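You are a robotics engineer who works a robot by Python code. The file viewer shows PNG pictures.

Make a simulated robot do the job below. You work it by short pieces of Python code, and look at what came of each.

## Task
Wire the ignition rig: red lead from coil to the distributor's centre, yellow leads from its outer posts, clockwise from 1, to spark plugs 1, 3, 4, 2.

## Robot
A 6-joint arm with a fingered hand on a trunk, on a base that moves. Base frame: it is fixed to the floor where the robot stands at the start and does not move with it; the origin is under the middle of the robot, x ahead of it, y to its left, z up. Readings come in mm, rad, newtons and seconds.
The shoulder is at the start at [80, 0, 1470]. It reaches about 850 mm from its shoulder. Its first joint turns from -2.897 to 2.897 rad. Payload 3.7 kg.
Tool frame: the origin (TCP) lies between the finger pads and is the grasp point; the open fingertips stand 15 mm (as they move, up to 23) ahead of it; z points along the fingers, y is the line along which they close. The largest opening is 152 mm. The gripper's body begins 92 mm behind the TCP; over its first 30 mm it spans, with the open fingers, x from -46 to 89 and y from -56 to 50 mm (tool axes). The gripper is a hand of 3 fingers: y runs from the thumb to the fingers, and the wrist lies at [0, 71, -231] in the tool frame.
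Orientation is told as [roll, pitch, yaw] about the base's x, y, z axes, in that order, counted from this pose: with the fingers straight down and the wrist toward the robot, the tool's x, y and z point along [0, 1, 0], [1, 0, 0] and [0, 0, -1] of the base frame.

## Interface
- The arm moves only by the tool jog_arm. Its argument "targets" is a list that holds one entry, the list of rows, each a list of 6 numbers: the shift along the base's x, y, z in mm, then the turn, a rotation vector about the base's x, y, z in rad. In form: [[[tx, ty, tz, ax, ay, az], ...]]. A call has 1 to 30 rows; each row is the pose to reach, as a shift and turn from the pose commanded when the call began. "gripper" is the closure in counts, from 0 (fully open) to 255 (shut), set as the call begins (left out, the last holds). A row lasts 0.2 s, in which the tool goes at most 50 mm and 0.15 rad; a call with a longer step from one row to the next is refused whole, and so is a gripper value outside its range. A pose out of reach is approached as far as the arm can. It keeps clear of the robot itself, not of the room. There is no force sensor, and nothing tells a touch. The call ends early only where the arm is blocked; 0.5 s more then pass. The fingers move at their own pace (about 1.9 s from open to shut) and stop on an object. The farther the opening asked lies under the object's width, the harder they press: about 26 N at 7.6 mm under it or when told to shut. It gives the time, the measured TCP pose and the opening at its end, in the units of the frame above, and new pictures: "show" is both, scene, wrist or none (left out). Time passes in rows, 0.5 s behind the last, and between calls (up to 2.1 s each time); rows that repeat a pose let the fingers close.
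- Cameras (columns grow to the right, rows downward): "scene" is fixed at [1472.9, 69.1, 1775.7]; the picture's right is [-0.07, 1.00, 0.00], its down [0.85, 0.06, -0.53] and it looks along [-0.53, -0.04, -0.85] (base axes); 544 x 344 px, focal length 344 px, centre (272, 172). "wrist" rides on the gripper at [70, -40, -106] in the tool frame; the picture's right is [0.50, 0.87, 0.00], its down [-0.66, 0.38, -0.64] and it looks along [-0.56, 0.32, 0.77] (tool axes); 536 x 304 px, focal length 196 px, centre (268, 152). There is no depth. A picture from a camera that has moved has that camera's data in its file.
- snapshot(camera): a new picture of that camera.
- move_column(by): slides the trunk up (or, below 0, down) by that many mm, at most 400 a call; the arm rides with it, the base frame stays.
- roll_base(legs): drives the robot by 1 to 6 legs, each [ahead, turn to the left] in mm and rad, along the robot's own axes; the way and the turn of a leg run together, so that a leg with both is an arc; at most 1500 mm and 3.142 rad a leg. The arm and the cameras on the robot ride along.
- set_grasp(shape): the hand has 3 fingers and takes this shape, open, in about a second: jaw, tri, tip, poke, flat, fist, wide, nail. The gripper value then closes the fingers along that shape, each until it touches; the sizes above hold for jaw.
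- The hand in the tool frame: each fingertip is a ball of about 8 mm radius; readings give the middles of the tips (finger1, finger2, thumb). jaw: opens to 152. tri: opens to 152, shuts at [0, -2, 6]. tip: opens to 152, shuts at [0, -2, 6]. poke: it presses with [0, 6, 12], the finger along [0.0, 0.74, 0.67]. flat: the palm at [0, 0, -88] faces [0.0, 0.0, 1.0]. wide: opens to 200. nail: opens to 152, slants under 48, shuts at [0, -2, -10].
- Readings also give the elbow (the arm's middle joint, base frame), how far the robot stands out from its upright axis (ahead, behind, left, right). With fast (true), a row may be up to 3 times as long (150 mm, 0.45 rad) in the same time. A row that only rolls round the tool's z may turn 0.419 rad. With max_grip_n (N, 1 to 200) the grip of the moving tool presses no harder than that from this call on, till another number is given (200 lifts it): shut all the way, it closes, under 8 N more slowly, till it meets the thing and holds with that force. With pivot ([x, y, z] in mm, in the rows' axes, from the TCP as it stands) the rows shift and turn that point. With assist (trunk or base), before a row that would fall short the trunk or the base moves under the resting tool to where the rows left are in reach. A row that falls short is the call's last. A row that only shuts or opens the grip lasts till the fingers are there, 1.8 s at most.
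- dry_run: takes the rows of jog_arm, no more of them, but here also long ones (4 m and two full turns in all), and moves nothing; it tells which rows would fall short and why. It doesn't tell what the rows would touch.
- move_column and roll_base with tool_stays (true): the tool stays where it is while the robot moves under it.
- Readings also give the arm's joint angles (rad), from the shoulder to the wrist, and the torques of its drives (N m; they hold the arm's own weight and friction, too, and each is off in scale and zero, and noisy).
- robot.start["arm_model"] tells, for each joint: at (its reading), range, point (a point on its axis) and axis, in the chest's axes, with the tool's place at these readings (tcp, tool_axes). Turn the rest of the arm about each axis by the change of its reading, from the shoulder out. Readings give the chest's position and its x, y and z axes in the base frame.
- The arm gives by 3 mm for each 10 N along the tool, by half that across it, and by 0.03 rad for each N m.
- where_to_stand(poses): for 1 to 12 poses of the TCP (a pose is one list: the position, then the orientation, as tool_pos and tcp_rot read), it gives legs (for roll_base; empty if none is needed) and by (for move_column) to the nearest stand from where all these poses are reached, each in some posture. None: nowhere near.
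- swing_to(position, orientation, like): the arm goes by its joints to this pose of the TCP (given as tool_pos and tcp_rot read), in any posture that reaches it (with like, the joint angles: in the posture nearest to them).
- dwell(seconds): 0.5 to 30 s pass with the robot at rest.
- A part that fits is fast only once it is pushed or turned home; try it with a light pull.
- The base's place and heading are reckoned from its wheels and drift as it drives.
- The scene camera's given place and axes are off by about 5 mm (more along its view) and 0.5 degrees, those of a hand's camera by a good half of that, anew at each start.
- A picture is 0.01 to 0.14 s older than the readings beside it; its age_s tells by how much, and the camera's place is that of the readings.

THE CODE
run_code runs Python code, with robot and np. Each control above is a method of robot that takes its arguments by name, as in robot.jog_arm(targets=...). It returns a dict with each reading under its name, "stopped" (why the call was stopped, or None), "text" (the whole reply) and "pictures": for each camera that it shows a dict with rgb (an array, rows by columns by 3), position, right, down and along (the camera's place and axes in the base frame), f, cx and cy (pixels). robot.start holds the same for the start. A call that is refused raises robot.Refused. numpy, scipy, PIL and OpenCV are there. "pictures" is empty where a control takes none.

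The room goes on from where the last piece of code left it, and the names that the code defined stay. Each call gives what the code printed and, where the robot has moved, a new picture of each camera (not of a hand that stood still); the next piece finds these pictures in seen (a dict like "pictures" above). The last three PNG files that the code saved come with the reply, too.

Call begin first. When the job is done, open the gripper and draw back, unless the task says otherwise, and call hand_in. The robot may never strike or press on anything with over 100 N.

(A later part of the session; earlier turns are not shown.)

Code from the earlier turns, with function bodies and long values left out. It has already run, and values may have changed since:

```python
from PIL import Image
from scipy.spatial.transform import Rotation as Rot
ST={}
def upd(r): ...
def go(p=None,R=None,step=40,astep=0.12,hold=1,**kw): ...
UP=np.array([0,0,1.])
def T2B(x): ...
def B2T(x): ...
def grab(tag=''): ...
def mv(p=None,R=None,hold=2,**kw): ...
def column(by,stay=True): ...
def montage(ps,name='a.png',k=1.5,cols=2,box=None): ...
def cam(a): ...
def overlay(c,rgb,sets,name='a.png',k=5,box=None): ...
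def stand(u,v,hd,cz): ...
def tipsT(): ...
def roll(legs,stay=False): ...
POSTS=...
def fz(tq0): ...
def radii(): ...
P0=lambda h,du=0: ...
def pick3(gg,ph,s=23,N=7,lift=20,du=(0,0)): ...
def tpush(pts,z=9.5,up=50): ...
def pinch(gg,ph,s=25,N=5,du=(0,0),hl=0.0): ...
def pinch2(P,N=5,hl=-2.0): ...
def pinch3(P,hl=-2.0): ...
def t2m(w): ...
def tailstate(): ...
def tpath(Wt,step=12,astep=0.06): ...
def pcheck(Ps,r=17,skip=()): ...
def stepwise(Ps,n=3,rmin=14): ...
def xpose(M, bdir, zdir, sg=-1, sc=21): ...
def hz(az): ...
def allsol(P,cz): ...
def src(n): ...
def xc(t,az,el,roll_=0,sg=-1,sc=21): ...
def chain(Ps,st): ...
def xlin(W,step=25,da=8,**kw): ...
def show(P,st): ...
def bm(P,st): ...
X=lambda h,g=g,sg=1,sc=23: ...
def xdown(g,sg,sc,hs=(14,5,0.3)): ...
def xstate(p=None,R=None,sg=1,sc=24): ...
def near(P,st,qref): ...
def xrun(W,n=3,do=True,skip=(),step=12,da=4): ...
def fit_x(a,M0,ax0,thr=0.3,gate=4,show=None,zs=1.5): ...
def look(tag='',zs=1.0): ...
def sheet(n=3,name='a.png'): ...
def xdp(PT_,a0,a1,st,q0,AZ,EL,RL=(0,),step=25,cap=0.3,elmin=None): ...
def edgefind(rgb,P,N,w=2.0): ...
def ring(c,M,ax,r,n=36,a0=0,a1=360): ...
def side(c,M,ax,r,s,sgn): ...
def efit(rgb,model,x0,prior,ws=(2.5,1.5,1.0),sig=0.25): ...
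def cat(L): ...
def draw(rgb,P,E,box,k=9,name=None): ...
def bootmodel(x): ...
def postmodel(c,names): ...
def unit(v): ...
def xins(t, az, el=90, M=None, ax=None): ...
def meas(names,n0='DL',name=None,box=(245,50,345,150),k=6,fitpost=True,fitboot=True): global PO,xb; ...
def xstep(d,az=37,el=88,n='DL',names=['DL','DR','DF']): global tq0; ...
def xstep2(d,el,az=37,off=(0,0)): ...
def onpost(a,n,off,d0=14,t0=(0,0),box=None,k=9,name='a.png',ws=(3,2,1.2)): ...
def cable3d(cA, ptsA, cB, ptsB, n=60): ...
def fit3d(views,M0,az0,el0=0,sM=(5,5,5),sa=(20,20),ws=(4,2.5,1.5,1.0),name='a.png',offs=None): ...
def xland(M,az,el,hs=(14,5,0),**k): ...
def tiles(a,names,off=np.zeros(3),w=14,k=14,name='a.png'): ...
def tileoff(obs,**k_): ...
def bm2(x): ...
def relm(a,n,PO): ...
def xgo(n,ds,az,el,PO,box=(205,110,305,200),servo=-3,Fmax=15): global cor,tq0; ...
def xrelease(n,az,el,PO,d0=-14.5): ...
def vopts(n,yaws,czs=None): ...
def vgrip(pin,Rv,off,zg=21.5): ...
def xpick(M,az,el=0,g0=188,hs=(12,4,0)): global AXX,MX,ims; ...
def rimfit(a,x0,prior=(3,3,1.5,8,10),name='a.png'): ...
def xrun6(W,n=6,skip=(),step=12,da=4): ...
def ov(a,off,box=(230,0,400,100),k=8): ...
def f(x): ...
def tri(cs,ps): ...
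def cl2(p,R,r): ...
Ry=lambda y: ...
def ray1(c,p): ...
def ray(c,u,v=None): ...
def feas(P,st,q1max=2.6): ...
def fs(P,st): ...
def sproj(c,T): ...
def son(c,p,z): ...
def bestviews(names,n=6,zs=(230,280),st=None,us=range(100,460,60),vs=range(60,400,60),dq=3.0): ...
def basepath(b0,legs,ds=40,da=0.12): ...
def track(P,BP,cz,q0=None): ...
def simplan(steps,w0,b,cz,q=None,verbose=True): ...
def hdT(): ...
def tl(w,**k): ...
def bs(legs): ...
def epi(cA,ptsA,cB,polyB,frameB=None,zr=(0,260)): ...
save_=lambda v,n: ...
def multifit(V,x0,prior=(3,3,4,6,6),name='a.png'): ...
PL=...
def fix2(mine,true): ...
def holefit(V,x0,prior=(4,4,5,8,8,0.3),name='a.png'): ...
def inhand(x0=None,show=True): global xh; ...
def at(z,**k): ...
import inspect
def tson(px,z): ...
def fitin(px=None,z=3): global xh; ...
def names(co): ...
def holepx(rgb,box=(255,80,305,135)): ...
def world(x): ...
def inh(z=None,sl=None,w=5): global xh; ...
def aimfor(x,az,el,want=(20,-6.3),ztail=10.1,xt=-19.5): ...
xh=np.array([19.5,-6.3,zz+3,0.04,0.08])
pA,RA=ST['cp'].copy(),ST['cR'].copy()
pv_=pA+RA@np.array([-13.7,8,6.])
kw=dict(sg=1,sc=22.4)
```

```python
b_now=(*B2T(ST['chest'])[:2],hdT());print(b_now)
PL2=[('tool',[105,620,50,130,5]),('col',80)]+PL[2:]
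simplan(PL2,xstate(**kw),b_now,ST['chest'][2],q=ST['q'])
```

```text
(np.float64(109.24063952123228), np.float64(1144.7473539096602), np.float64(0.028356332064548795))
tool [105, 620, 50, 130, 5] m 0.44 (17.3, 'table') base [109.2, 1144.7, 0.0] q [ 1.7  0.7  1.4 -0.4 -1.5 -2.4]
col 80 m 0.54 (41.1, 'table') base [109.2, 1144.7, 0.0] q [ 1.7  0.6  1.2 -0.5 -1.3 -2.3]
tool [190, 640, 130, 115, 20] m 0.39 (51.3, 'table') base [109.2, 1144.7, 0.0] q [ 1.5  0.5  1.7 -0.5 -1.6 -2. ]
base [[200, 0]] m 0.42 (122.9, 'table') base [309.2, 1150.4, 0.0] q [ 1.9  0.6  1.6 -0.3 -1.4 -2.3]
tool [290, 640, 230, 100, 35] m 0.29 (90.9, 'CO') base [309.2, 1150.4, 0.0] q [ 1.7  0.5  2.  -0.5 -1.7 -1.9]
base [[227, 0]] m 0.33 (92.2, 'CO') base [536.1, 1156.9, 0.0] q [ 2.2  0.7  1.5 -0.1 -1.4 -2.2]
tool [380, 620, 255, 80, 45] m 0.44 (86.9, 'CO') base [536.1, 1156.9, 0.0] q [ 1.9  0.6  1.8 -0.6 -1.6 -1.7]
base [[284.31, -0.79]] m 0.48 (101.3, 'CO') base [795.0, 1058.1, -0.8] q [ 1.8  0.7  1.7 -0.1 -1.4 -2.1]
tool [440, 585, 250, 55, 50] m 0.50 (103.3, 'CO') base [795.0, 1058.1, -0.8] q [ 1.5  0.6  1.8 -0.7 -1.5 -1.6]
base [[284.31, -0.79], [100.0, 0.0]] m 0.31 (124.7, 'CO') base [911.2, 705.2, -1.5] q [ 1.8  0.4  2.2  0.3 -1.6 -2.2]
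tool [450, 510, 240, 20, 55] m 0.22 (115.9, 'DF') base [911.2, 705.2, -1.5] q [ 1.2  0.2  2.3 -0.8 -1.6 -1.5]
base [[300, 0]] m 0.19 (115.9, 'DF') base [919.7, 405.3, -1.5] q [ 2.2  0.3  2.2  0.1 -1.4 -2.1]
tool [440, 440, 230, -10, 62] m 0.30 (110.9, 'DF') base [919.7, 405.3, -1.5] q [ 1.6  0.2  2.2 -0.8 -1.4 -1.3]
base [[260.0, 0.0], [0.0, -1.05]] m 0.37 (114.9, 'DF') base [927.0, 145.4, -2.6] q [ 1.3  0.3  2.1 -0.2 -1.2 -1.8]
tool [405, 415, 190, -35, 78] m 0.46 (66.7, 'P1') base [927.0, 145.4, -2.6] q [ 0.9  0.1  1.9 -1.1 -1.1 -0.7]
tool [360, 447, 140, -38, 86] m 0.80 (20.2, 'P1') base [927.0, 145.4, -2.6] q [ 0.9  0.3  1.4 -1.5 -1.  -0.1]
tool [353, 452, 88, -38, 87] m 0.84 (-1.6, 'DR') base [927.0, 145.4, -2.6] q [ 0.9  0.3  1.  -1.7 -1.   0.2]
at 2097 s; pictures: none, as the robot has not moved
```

```python
ims=[]
tl([105,620,50,130,5]);inh(w=2)
column(80);inh(w=2)
a1=tl([190,640,130,115,20]);inh(w=2)
sheet(3);montage([a1],'b.png',2.5,1)
```

```text
ok; min margin 0.43 end [ 1.65  0.65  0.    1.43 -0.44 -1.52 -2.39]
clear (15.7, 'table')
[105. 620.  50. 130.   5.] [15.2 15.3 18.2] [4.7 5.  5.1]
in hand [22.27 -8.57  5.17  0.11  0.05] rms 0.18 [15.2 15.3 18.2] [4.7 5.  5.1] [52.7 54.7 53.4]
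in hand [22.31 -8.56  5.39  0.1   0.04] rms 0.22 [15.2 15.3 18.2] [4.7 5.  5.1] [50.  52.1 50.7]
ok; min margin 0.39 end [ 1.5   0.49  0.    1.7  -0.55 -1.62 -1.97]
clear (47.8, 'table')
[190. 640. 130. 115.  20.] [13.8 15.3 18.2] [5.4 5.  5.1]
in hand [21.17 -7.92  9.67  0.1   0.01] rms 0.22 [13.8 15.3 18.2] [5.4 5.  5.1] [136.2 145.  140.5]
at 2103 s; pictures: scene, wrist, a.png, b.png
```

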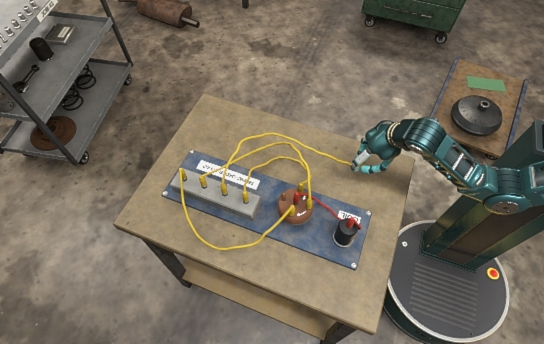

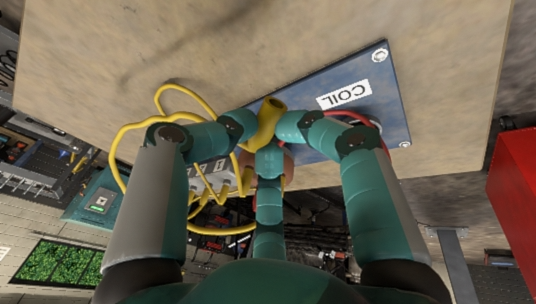

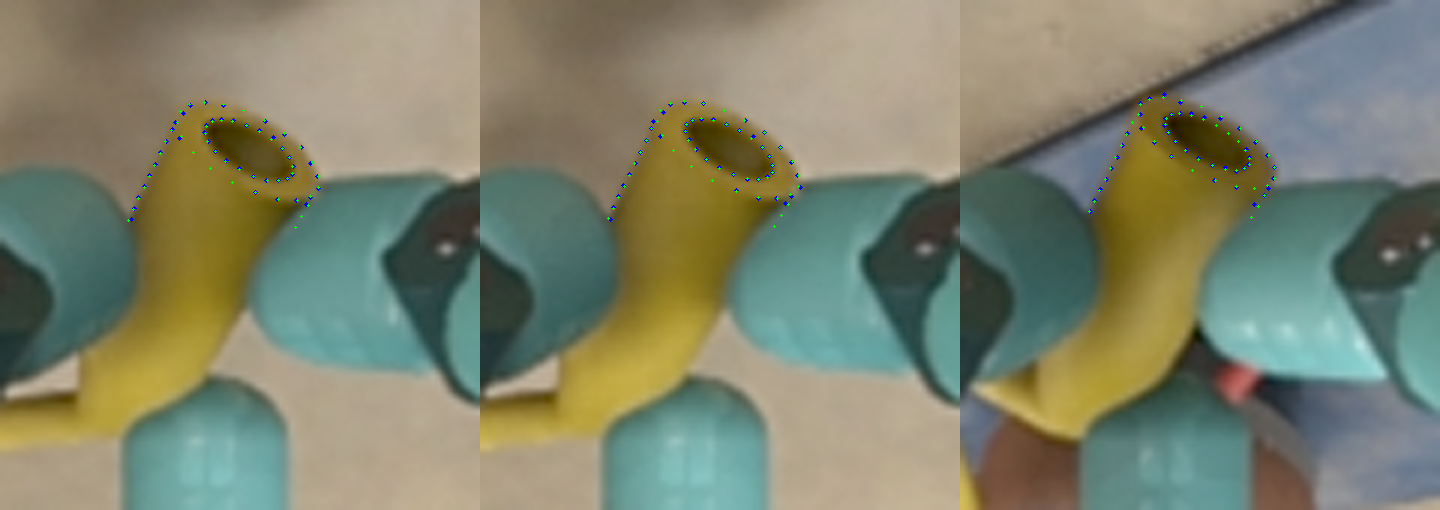

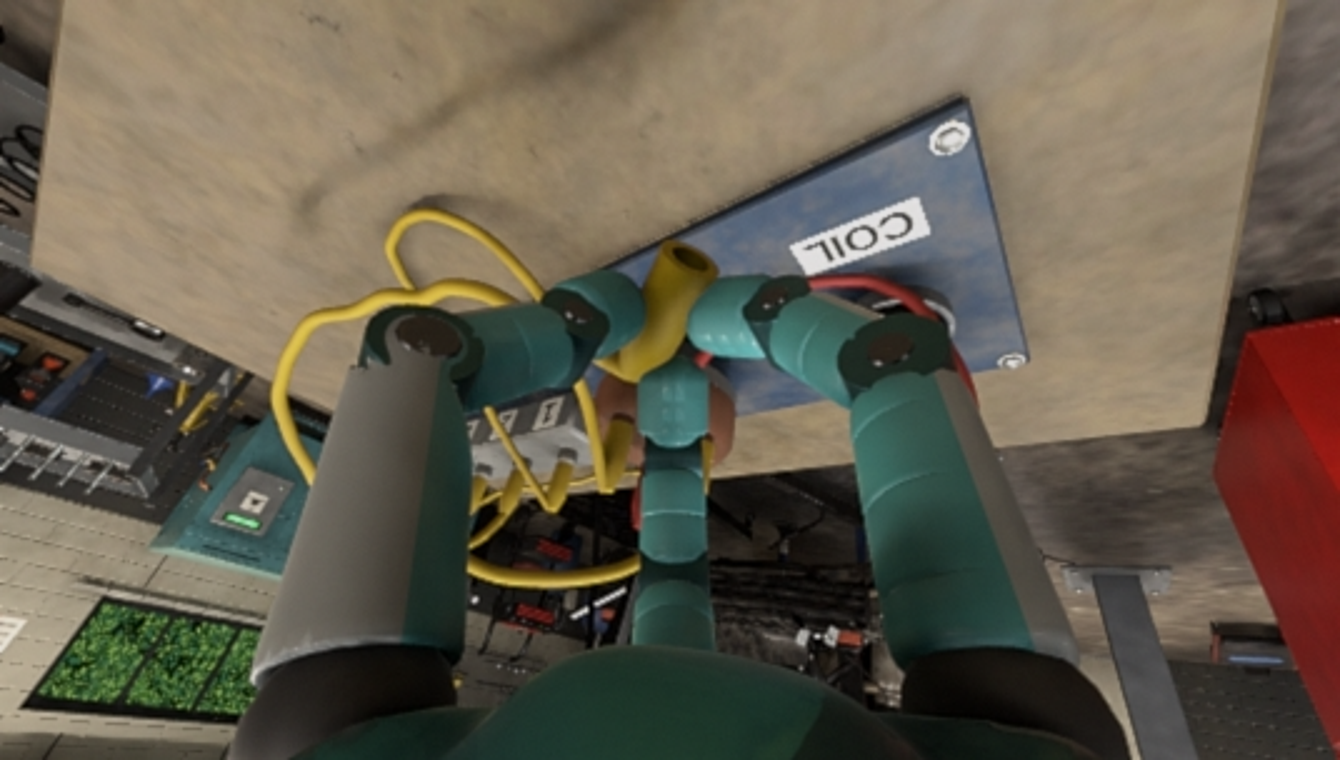

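```python
c_=cam(a1)
for px in [(1268,300),(1245,335),(1215,465),(1100,570)]:print(px,son(c_,np.array(px)/2.5,-820).round(),son(c_,np.array(px)/2.5,-700).round())
ims=[];xh[2]=6;inh(w=2);inh(w=2);sheet(2)
```

```text
(1268, 300) [1594. 1208. -820.] [1425. 1149. -700.]
(1245, 335) [1729. 1184. -820.] [1544. 1128. -700.]
(1215, 465) [2545. 1191. -820.] [2267. 1135. -700.]
(1100, 570) [3913.  830. -820.] [3477.  815. -700.]
in hand [21.15 -7.86  9.81  0.1   0.02] rms 0.24 [13.8 15.3 18.2] [5.4 5.  5.1] [136.2 145.  140.5]
in hand [20.9  -7.71 10.4   0.1   0.02] rms 0.22 [13.8 15.3 18.2] [5.4 5.  5.1] [136.2 145.  140.5]
at 2103 s; pictures: a.png
```

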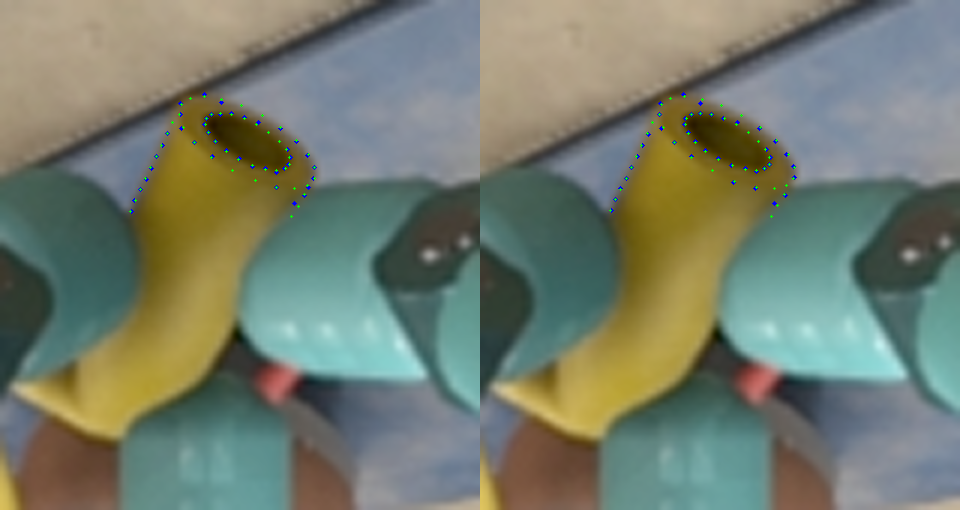

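```python
L=[grab()]
for i in range(2):
    upd(robot.dwell(seconds=3));L.append(grab());print(holepx(L[-1]['rgb']),ST['r']['fingertips'])
montage(L,'a.png',6,3,(235,80,315,165))
```

```text
None [[11.8, 7.1, 5.4], [-13.5, 7.3, 5.0], [0.3, -18.2, 5.1]]
None [[11.8, 7.1, 5.4], [-13.5, 7.3, 5.0], [0.3, -18.2, 5.1]]
at 2109 s; pictures: scene, wrist, a.png
```

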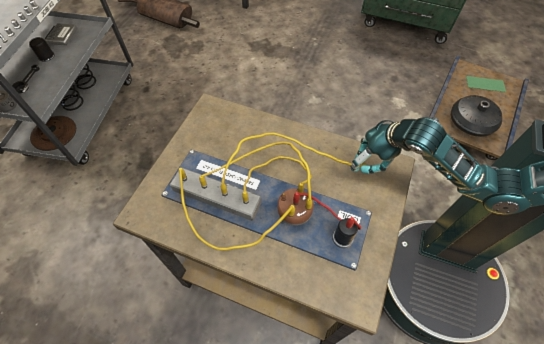

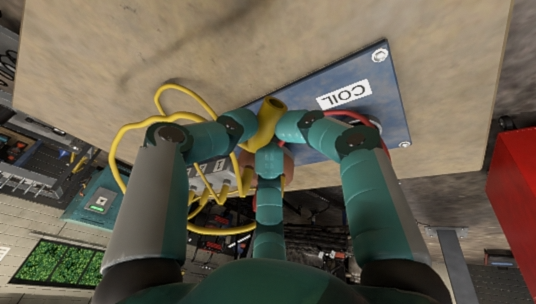

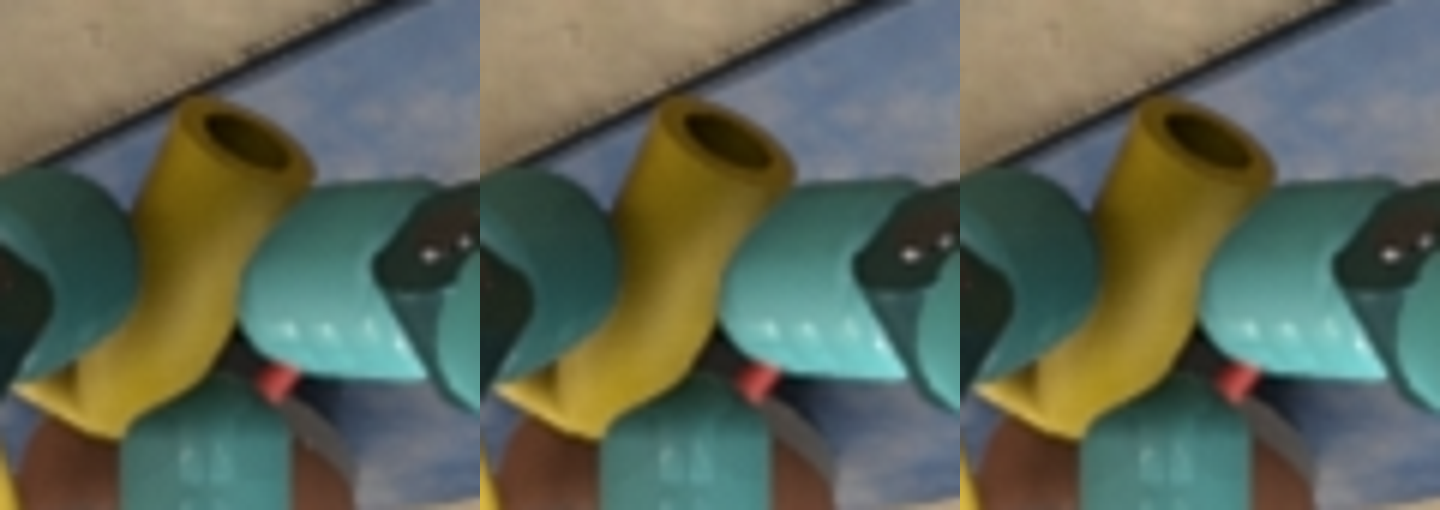

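```python
ims=[]
tl([110,615,50,130,5]);xh=np.array([22,-8.5,7,0.1,0.0]);inh(w=2)
xland([100,615,12.5],132,0,hs=(14,4,0));inh(w=2)
sheet(2)
```

```text
ok; min margin 0.42 end [ 1.64  0.61  0.    1.2  -0.46 -1.28 -2.27]
clear (41.1, 'table')
[110. 615.  50. 130.   5.] [13.8 15.3 18.2] [5.4 5.  5.1]
in hand [22.08 -8.47  7.82  0.1  -0.01] rms 0.17 [13.8 15.3 18.2] [5.4 5.  5.1] [52.4 55.  53.9]
h 14 err [ 0.  -1.9 -2.1] tips z [28.6 29.9 29.1] [13.8 14.7 18.2]
h 4 err [1.5 1.  0.3] tips z [16.2 17.5 16.7] [13.8 14.7 18.2]
h 0 err [-1.1  0.6 -1.5] tips z [14.  15.3 14.5] [13.8 14.7 18.2]
in hand [22.83 -8.93  6.37  0.1  -0.  ] rms 0.16 [13.8 14.7 18.2] [5.4 4.1 5.1] [14.  15.3 14.5]
at 2117 s; pictures: scene, wrist, a.png
```

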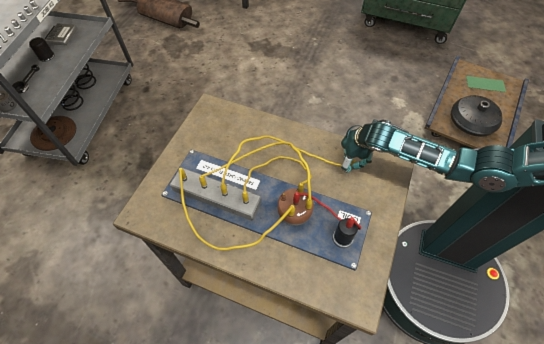

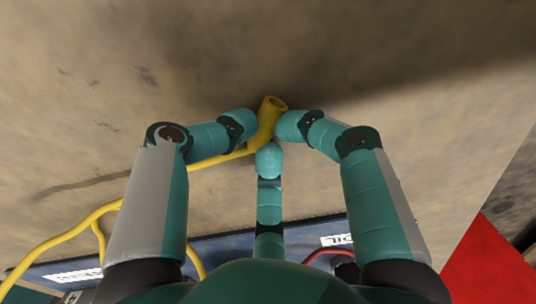

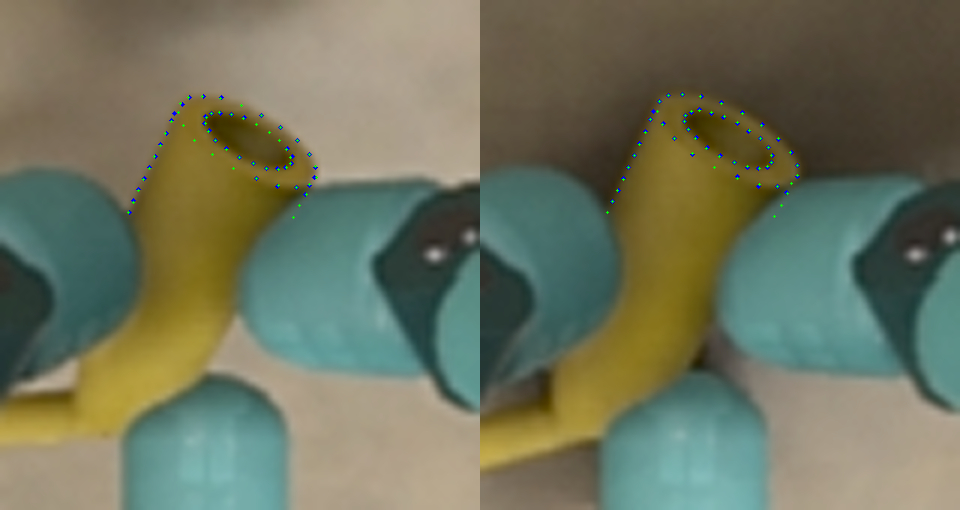

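```python
ims=[];tq0=np.array(ST['r']['joint torques'])
mv(ST['cp']-UP*2,hold=2,step=1);print(fz(tq0).round(1),tipsT()[:,2].round(1))
go(gripper=255,max_grip_n=2.5,hold=3);inh(w=2)
for i in range(3):
    mv(ST['cp']-UP*1.4,hold=2,step=1);F_=fz(tq0);print(F_.round(1));inh(w=2)
    if F_[2]>9:break
sheet(2)
```

```text
[0.2 0.3 2.4] [13.3 14.1 13.8]
in hand [22.99 -9.17  5.95  0.12  0.01] rms 0.13 [15.2 16.1 18.6] [4.5 5.3 6.6] [14.5 13.7 12.6]
[ 0.5 -0.   4.7]
in hand [22.93 -9.2   5.73  0.12  0.01] rms 0.18 [15.  16.1 18.6] [5.1 5.3 6.6] [13.2 13.1 12. ]
[-0.   0.9  5.3]
in hand [23.15 -9.14  5.43  0.13  0.01] rms 0.18 [16.1 16.1 18.6] [6.2 5.3 6.6] [11.1 12.1 11. ]
[-0.9  0.7  5.5]
in hand [23.36 -9.07  5.1   0.12  0.01] rms 0.18 [16.2 16.1 18.6] [4.9 5.3 6.6] [11.9 11.6 10.6]
at 2124 s; pictures: scene, wrist, a.png
```

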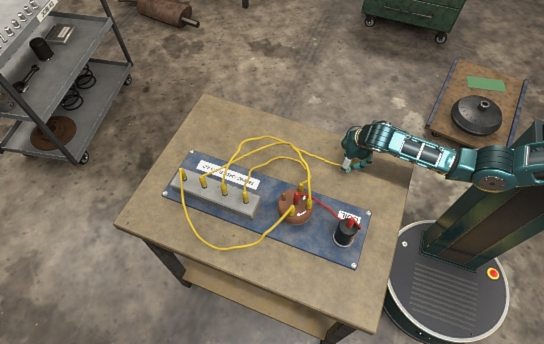

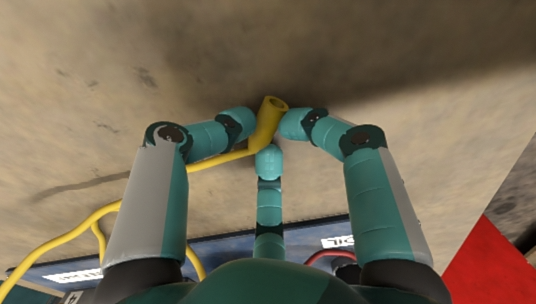

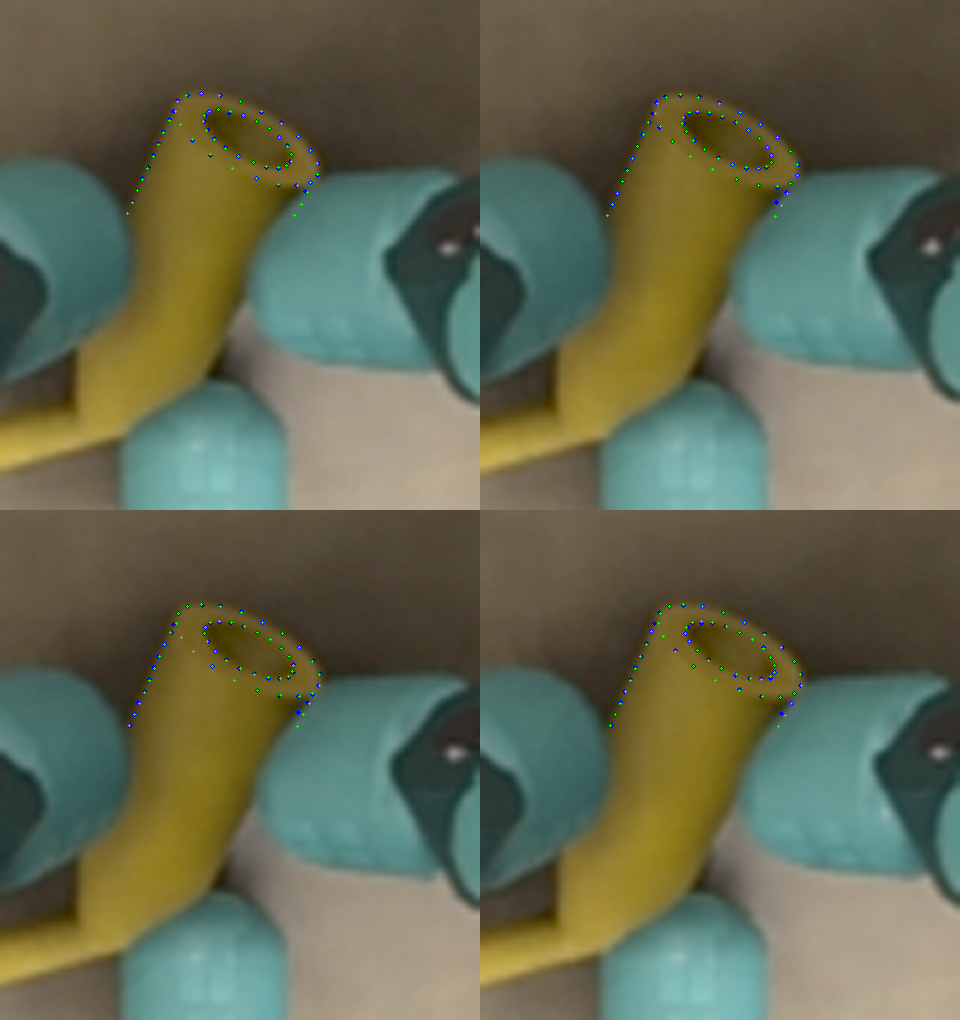

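```python
ims=[]
for i in range(3):
    mv(ST['cp']-UP*1.3,hold=2,step=1);F_=fz(tq0);print(F_.round(1));inh(w=2)
    if F_[2]>9:break
sheet(3)
```

```text
[-0.2  0.5  5.1]
in hand [23.4  -9.17  3.61  0.13  0.01] rms 0.22 [15.  16.8 20.5] [6.3 6.4 6.9] [9.  8.9 8.7]
[0.6 0.8 7.1]
in hand [23.31 -9.13  3.61  0.12  0.02] rms 0.19 [15.  16.8 20.5] [6.3 6.4 6.9] [8.8 8.8 8.6]
[0.7 0.7 7.2]
in hand [23.29 -9.14  3.65  0.13  0.02] rms 0.19 [15.  16.8 20.5] [6.3 6.4 6.9] [8.8 8.8 8.6]
at 2127 s; pictures: scene, wrist, a.png
```

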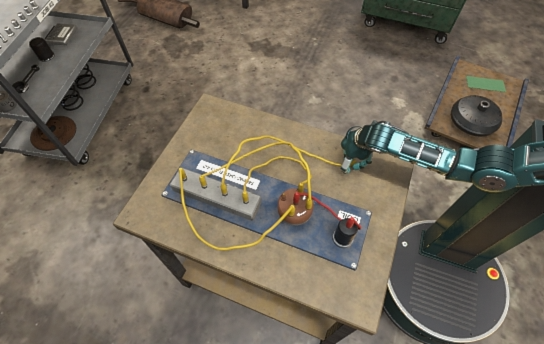

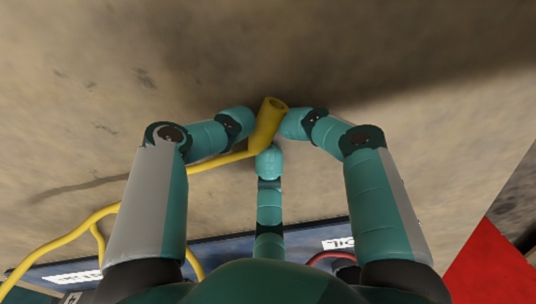

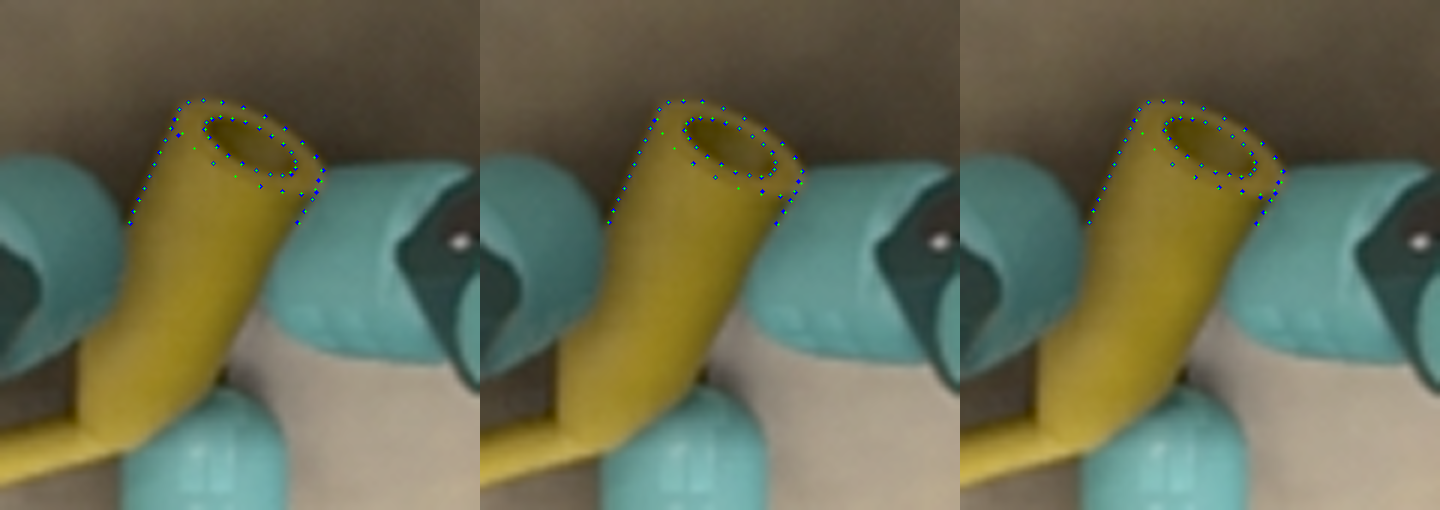

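```python
ims=[]
go(gripper=255,max_grip_n=4.5,hold=3);go(gripper=255,max_grip_n=7,hold=3);inh(w=2)
mv(ST['cp']+UP*12,hold=1,step=3);inh(w=2)
for F in (9.5,12):
    go(gripper=255,max_grip_n=F,hold=3);inh(w=2)
tl([110,615,50,130,5]);inh(w=2)
tl([190,640,130,115,20]);inh(w=2)
sheet(3)
```

```text
in hand [23.13 -9.02  3.57  0.13  0.02] rms 0.19 [15.1 16.7 18.4] [4.8 5.5 6.4] [10.3  9.7  9.1]
in hand [23.87 -9.07  4.12  0.11 -0.02] rms 0.22 [17.  16.7 18.4] [5.5 5.5 6.4] [16.2 16.2 15.5]
in hand [23.89 -9.13  4.26  0.11 -0.01] rms 0.20 [16.5 16.7 18.4] [6.  5.5 6.4] [15.7 16.2 15.5]
in hand [24.07 -9.17  4.16  0.12 -0.01] rms 0.19 [15.9 15.3 18.4] [5.2 5.3 6.4] [16.4 16.3 15.4]
ok; min margin 0.72 end [ 1.64  0.6   0.    1.21 -0.47 -1.28 -2.27]
clear (13.6, 'table')
[110. 615.  50. 130.   5.] [15.9 15.3 18.4] [5.2 5.3 6.4]
in hand [23.49 -8.71  5.65  0.1  -0.02] rms 0.21 [15.9 15.3 18.4] [5.2 5.3 6.4] [54.2 56.4 54.3]
ok; min margin 0.38 end [ 1.49  0.49  0.    1.71 -0.55 -1.62 -1.97]
clear (49.3, 'table')
[190. 640. 130. 115.  20.] [14.8 15.3 18.4] [5.3 5.3 6.4]
in hand [23.19 -8.38  6.71  0.1  -0.03] rms 0.24 [14.8 15.3 18.4] [5.3 5.3 6.4] [135.9 144.6 139.5]
at 2138 s; pictures: scene, wrist, a.png
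```

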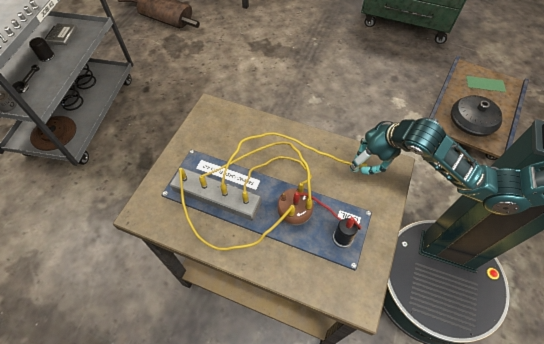

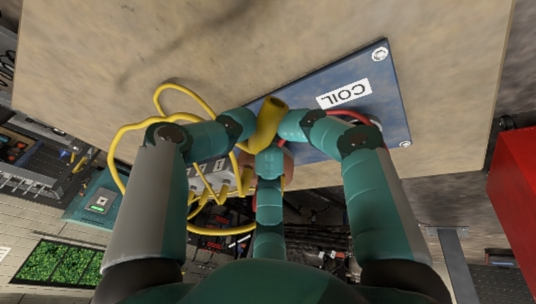

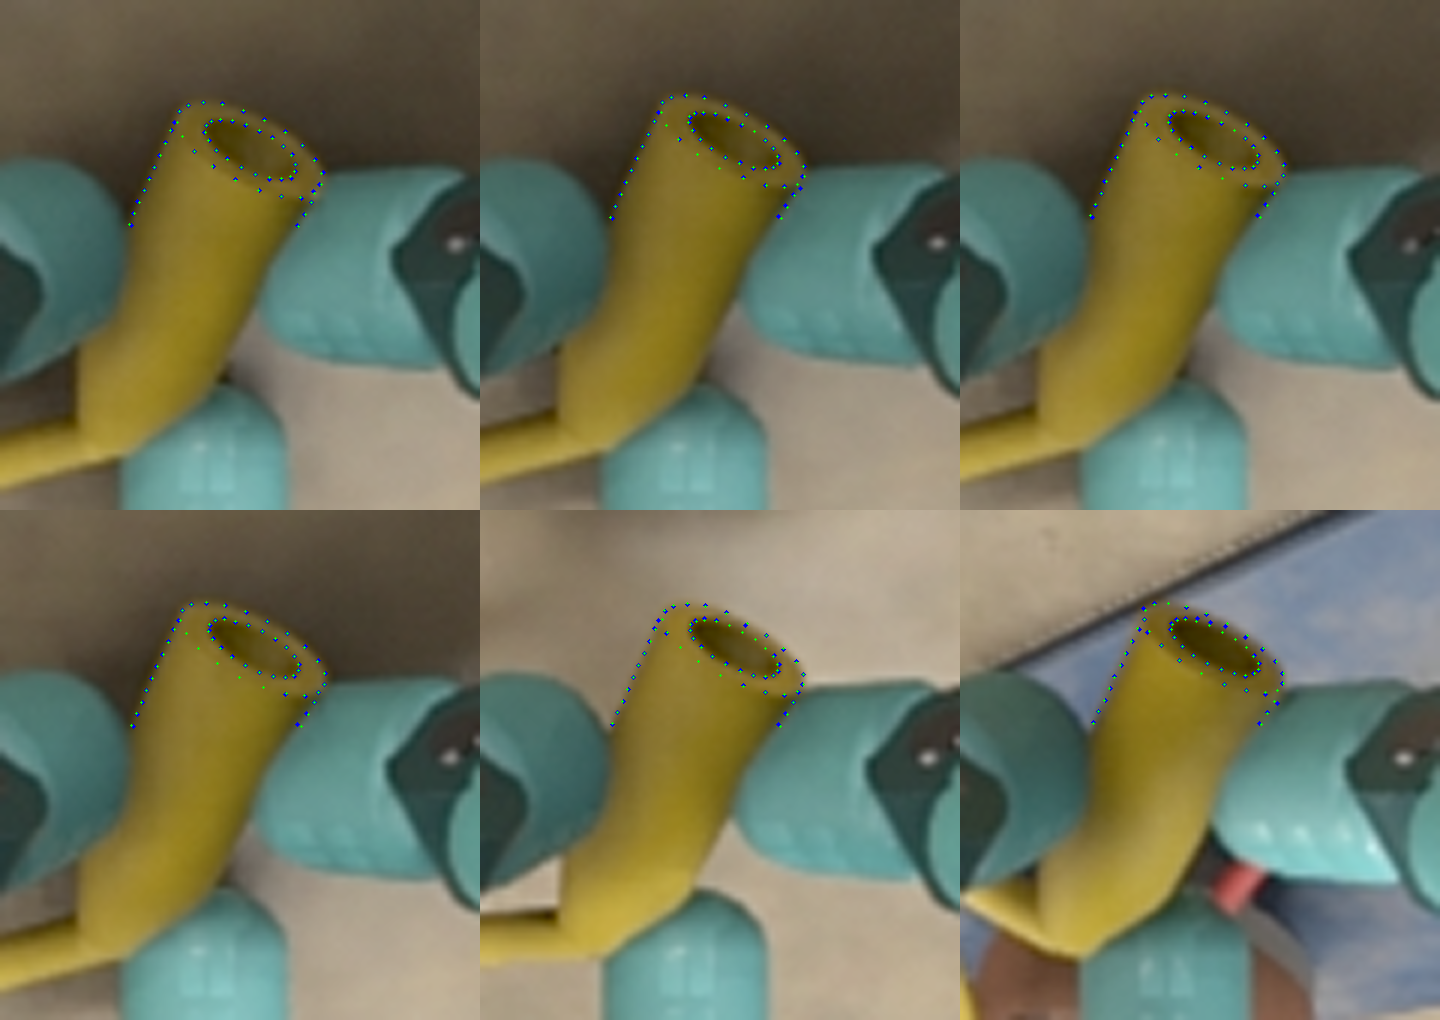

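```python
kw=dict(sg=1,sc=23.5);ims=[]
bs([[200,0]]);inh(w=2)
a1=tl([290,640,230,100,35]);inh(w=2)
sheet(2);montage([a1],'b.png',2.5,1)
```

```text
base [ 317.78 1151.11  518.95] hd 0.033 tool [214.08 624.7  145.25] q [ 1.95  0.58  0.    1.56 -0.28 -1.42 -2.29] None
[14.8 15.3 18.4]
in hand [23.16 -8.37  6.61  0.1   0.  ] rms 0.24 [14.8 15.3 18.4] [5.3 5.3 6.4] [135.9 144.6 139.5]
ok; min margin 0.29 end [ 1.74  0.55  0.    1.97 -0.5  -1.72 -1.94]
clear (90.2, 'CO')
[290. 640. 230. 100.  35.] [14.8 15.3 18.4] [5.3 5.3 6.4]
in hand [23.44 -8.62  5.98  0.11 -0.04] rms 0.21 [14.8 15.3 18.4] [5.3 5.3 6.4] [237.6 252.4 244.4]
at 2147 s; pictures: scene, wrist, a.png, b.png
```

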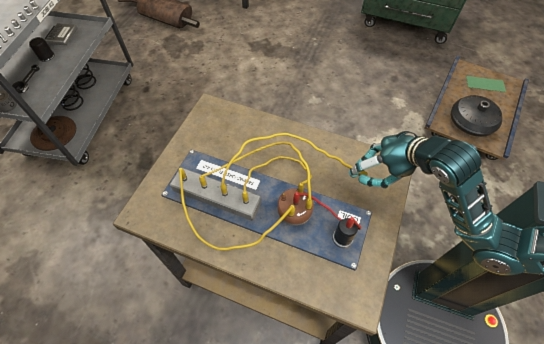

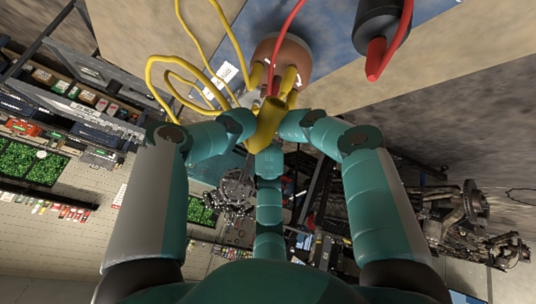

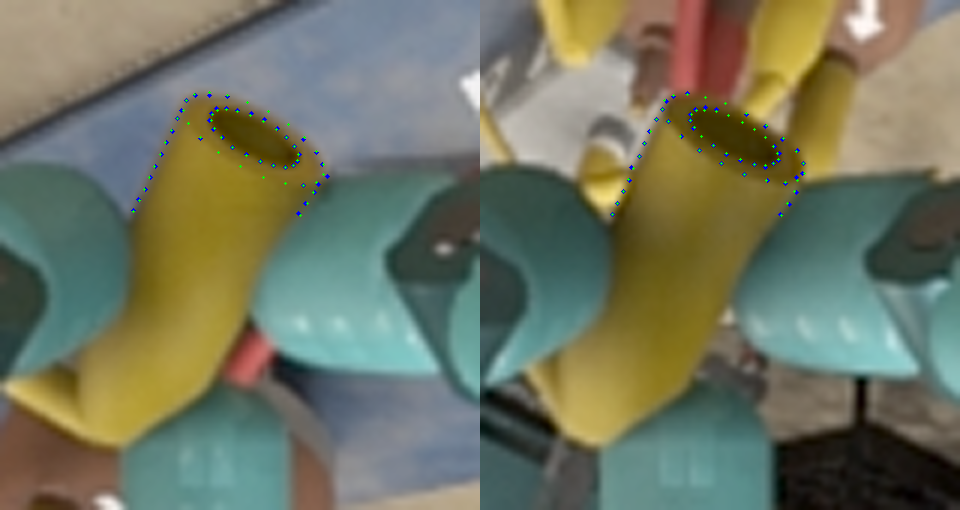

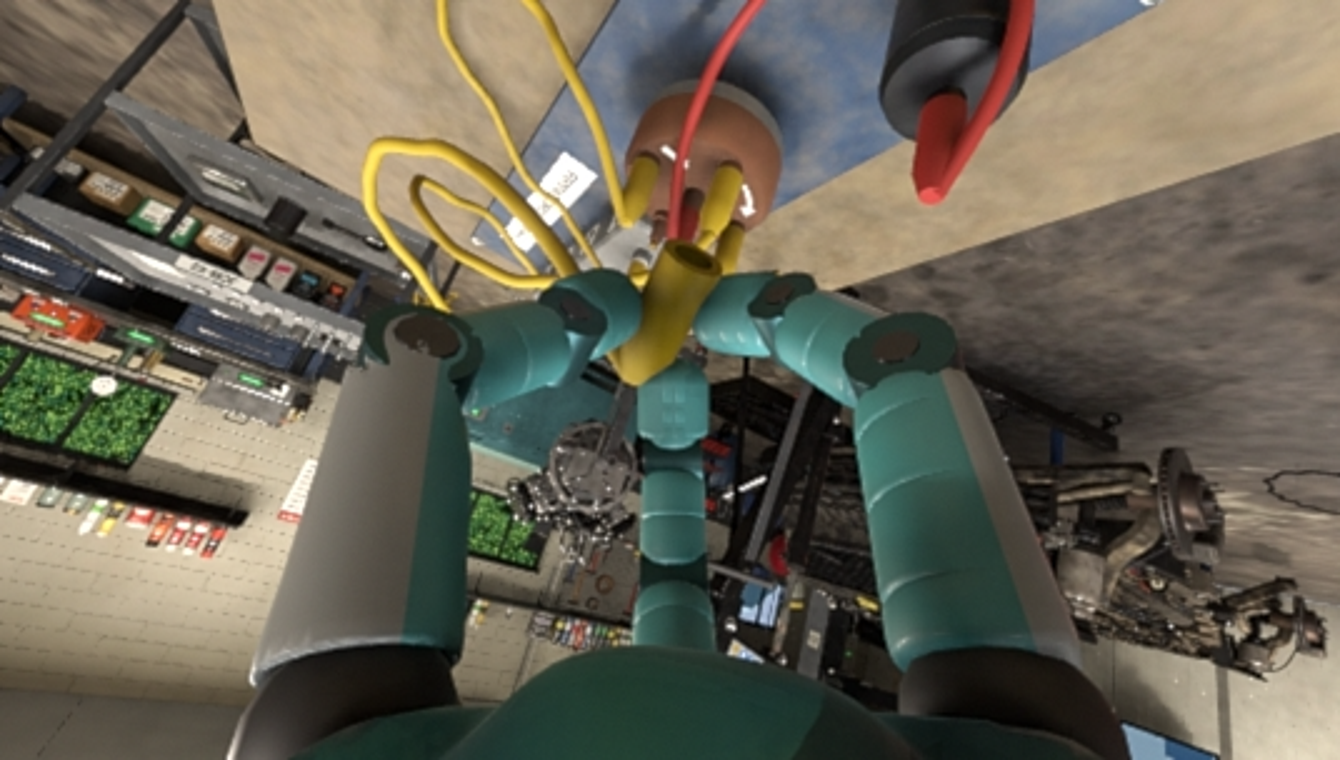

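```python
ims=[]
bs([[245,0]]);inh(w=2)
a1=tl([380,620,255,80,45]);inh(w=2)
sheet(2)
c_=cam(a1);Image.fromarray(overlay(c_,a1['rgb'],[(np.array([T2B(POSTS[n]),T2B(np.array(POSTS[n])+[0,0,20])]),(0,255,255),False) for n in POSTS],None,2.5,(0,0,536,304))).save('b.png')
```

```text
base [ 571.26 1158.88  519.75] hd 0.035 tool [306.07 623.77 247.15] q [ 2.25  0.79  0.    1.45 -0.12 -1.35 -2.2 ] None
[14.8 15.3 18.4]
in hand [23.31 -8.52  6.44  0.11 -0.04] rms 0.25 [14.8 15.3 18.4] [5.3 5.3 6.4] [235.4 250.2 242.2]
ok; min margin 0.50 end [ 2.    0.66  0.    1.73 -0.53 -1.51 -1.72]
clear (85.1, 'CO')
[380. 620. 255.  80.  45.] [14.8 14.5 18.4] [5.3 4.7 6.4]
in hand [23.66 -8.77  5.94  0.09 -0.04] rms 0.27 [14.8 14.5 18.4] [5.3 4.7 6.4] [264.8 283.2 273.5]
at 2156 s; pictures: scene, wrist, a.png, b.png
```

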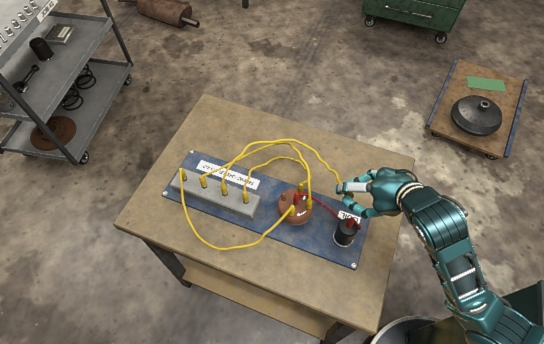

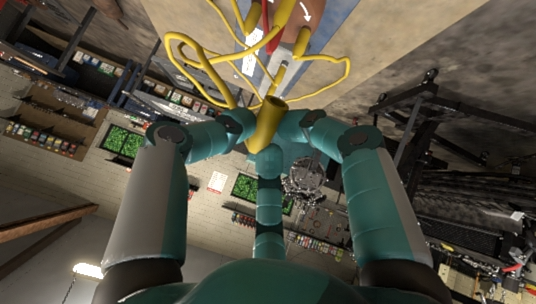

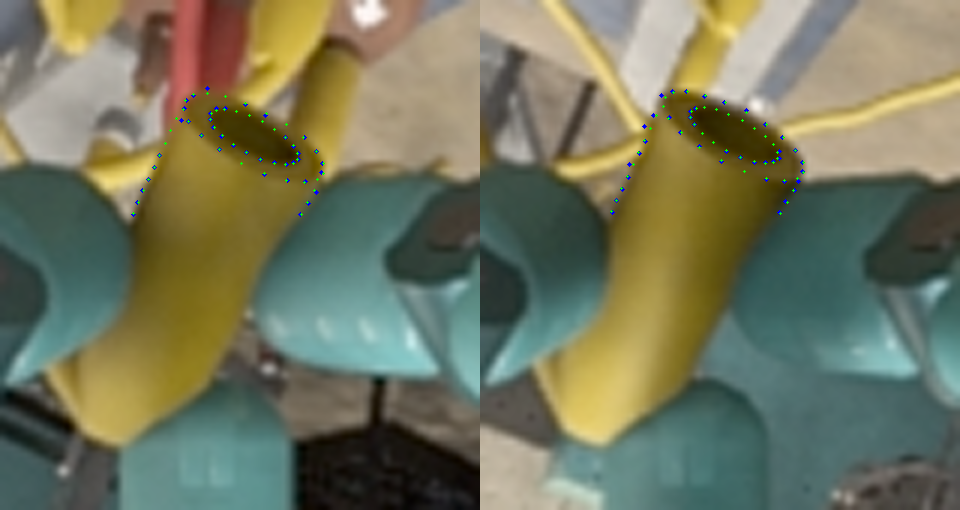

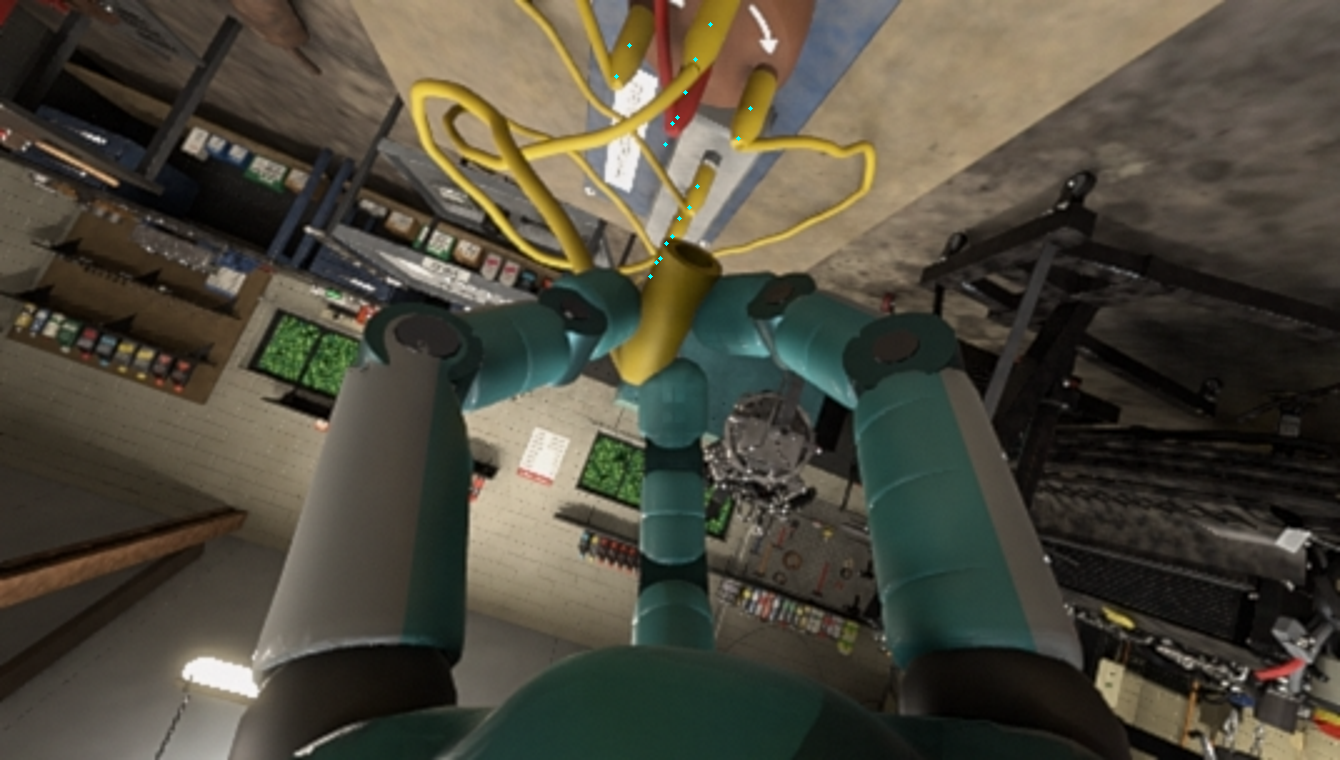

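```python
b_now=(*B2T(ST['chest'])[:2],hdT())
simplan(PL[7:],xstate(**kw),b_now,ST['chest'][2],q=ST['q'])
ims=[]
bs([[284,-0.785]]);inh(w=2)
a1=tl([440,585,250,55,50]);inh(w=2)
sheet(2)
def chk(a,name='b.png'):
    Image.fromarray(overlay(cam(a),a['rgb'],[(np.array([T2B(POSTS[n]),T2B(np.array(POSTS[n])+[0,0,20])]),(0,255,255),False) for n in POSTS],None,2.5,(0,0,536,304))).save(name)
chk(a1)
```

```text
base [[284.31, -0.79]] m 0.54 (102.1, 'CO') base [830.6, 1061.7, -0.8] q [ 1.8  0.8  1.5 -0.  -1.3 -2.1]
tool [440, 585, 250, 55, 50] m 0.57 (104.1, 'CO') base [830.6, 1061.7, -0.8] q [ 1.5  0.6  1.7 -0.6 -1.4 -1.6]
base [[284.31, -0.79], [100.0, 0.0]] m 0.46 (125.5, 'CO') base [949.0, 709.6, -1.5] q [ 1.7  0.4  2.1  0.2 -1.5 -2.2]
tool [450, 510, 240, 20, 55] m 0.37 (116.4, 'DF') base [949.0, 709.6, -1.5] q [ 1.2  0.3  2.1 -0.7 -1.6 -1.5]
base [[300, 0]] m 0.33 (116.4, 'DF') base [959.5, 409.7, -1.5] q [ 2.1  0.4  2.   0.  -1.3 -2. ]
tool [440, 440, 230, -10, 62] m 0.45 (111.5, 'DF') base [959.5, 409.7, -1.5] q [ 1.6  0.3  2.1 -0.9 -1.4 -1.3]
base [[260.0, 0.0], [0.0, -1.05]] m 0.52 (115.5, 'DF') base [968.6, 149.9, -2.6] q [ 1.2  0.3  2.  -0.3 -1.1 -1.7]
tool [405, 415, 190, -35, 78] m 0.58 (67.6, 'P1') base [968.6, 149.9, -2.6] q [ 0.9  0.2  1.7 -1.2 -1.1 -0.7]
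tool [360, 447, 140, -38, 86] m 0.89 (20.9, 'P1') base [968.6, 149.9, -2.6] q [ 0.9  0.4  1.2 -1.5 -1.  -0.1]
tool [353, 452, 88, -38, 87] m 0.73 (-1.6, 'DR') base [968.6, 149.9, -2.6] q [ 0.9  0.5  0.8 -1.7 -1.   0.3]
base [ 832.04 1062.77  519.05] hd -0.765 tool [378.78 615.12 275.35] q [ 1.84  0.76  0.    1.53 -0.02 -1.29 -2.13] None
[14.8 14.5 18.4]
in hand [23.41 -8.43  6.95  0.09 -0.04] rms 0.20 [14.8 14.5 18.4] [5.3 4.7 6.4] [262.5 280.9 271.1]
ok; min margin 0.57 end [ 1.53  0.63  0.    1.71 -0.61 -1.44 -1.57]
clear (102.2, 'CO')
[440. 585. 250.  55.  50.] [13.9 15.1 18.4] [4.7 3.7 6.4]
in hand [23.4  -8.38  7.99  0.08 -0.07] rms 0.19 [13.9 15.1 18.4] [4.7 3.7 6.4] [261.2 281.2 269.5]
at 2165 s; pictures: scene, wrist, a.png, b.png
```

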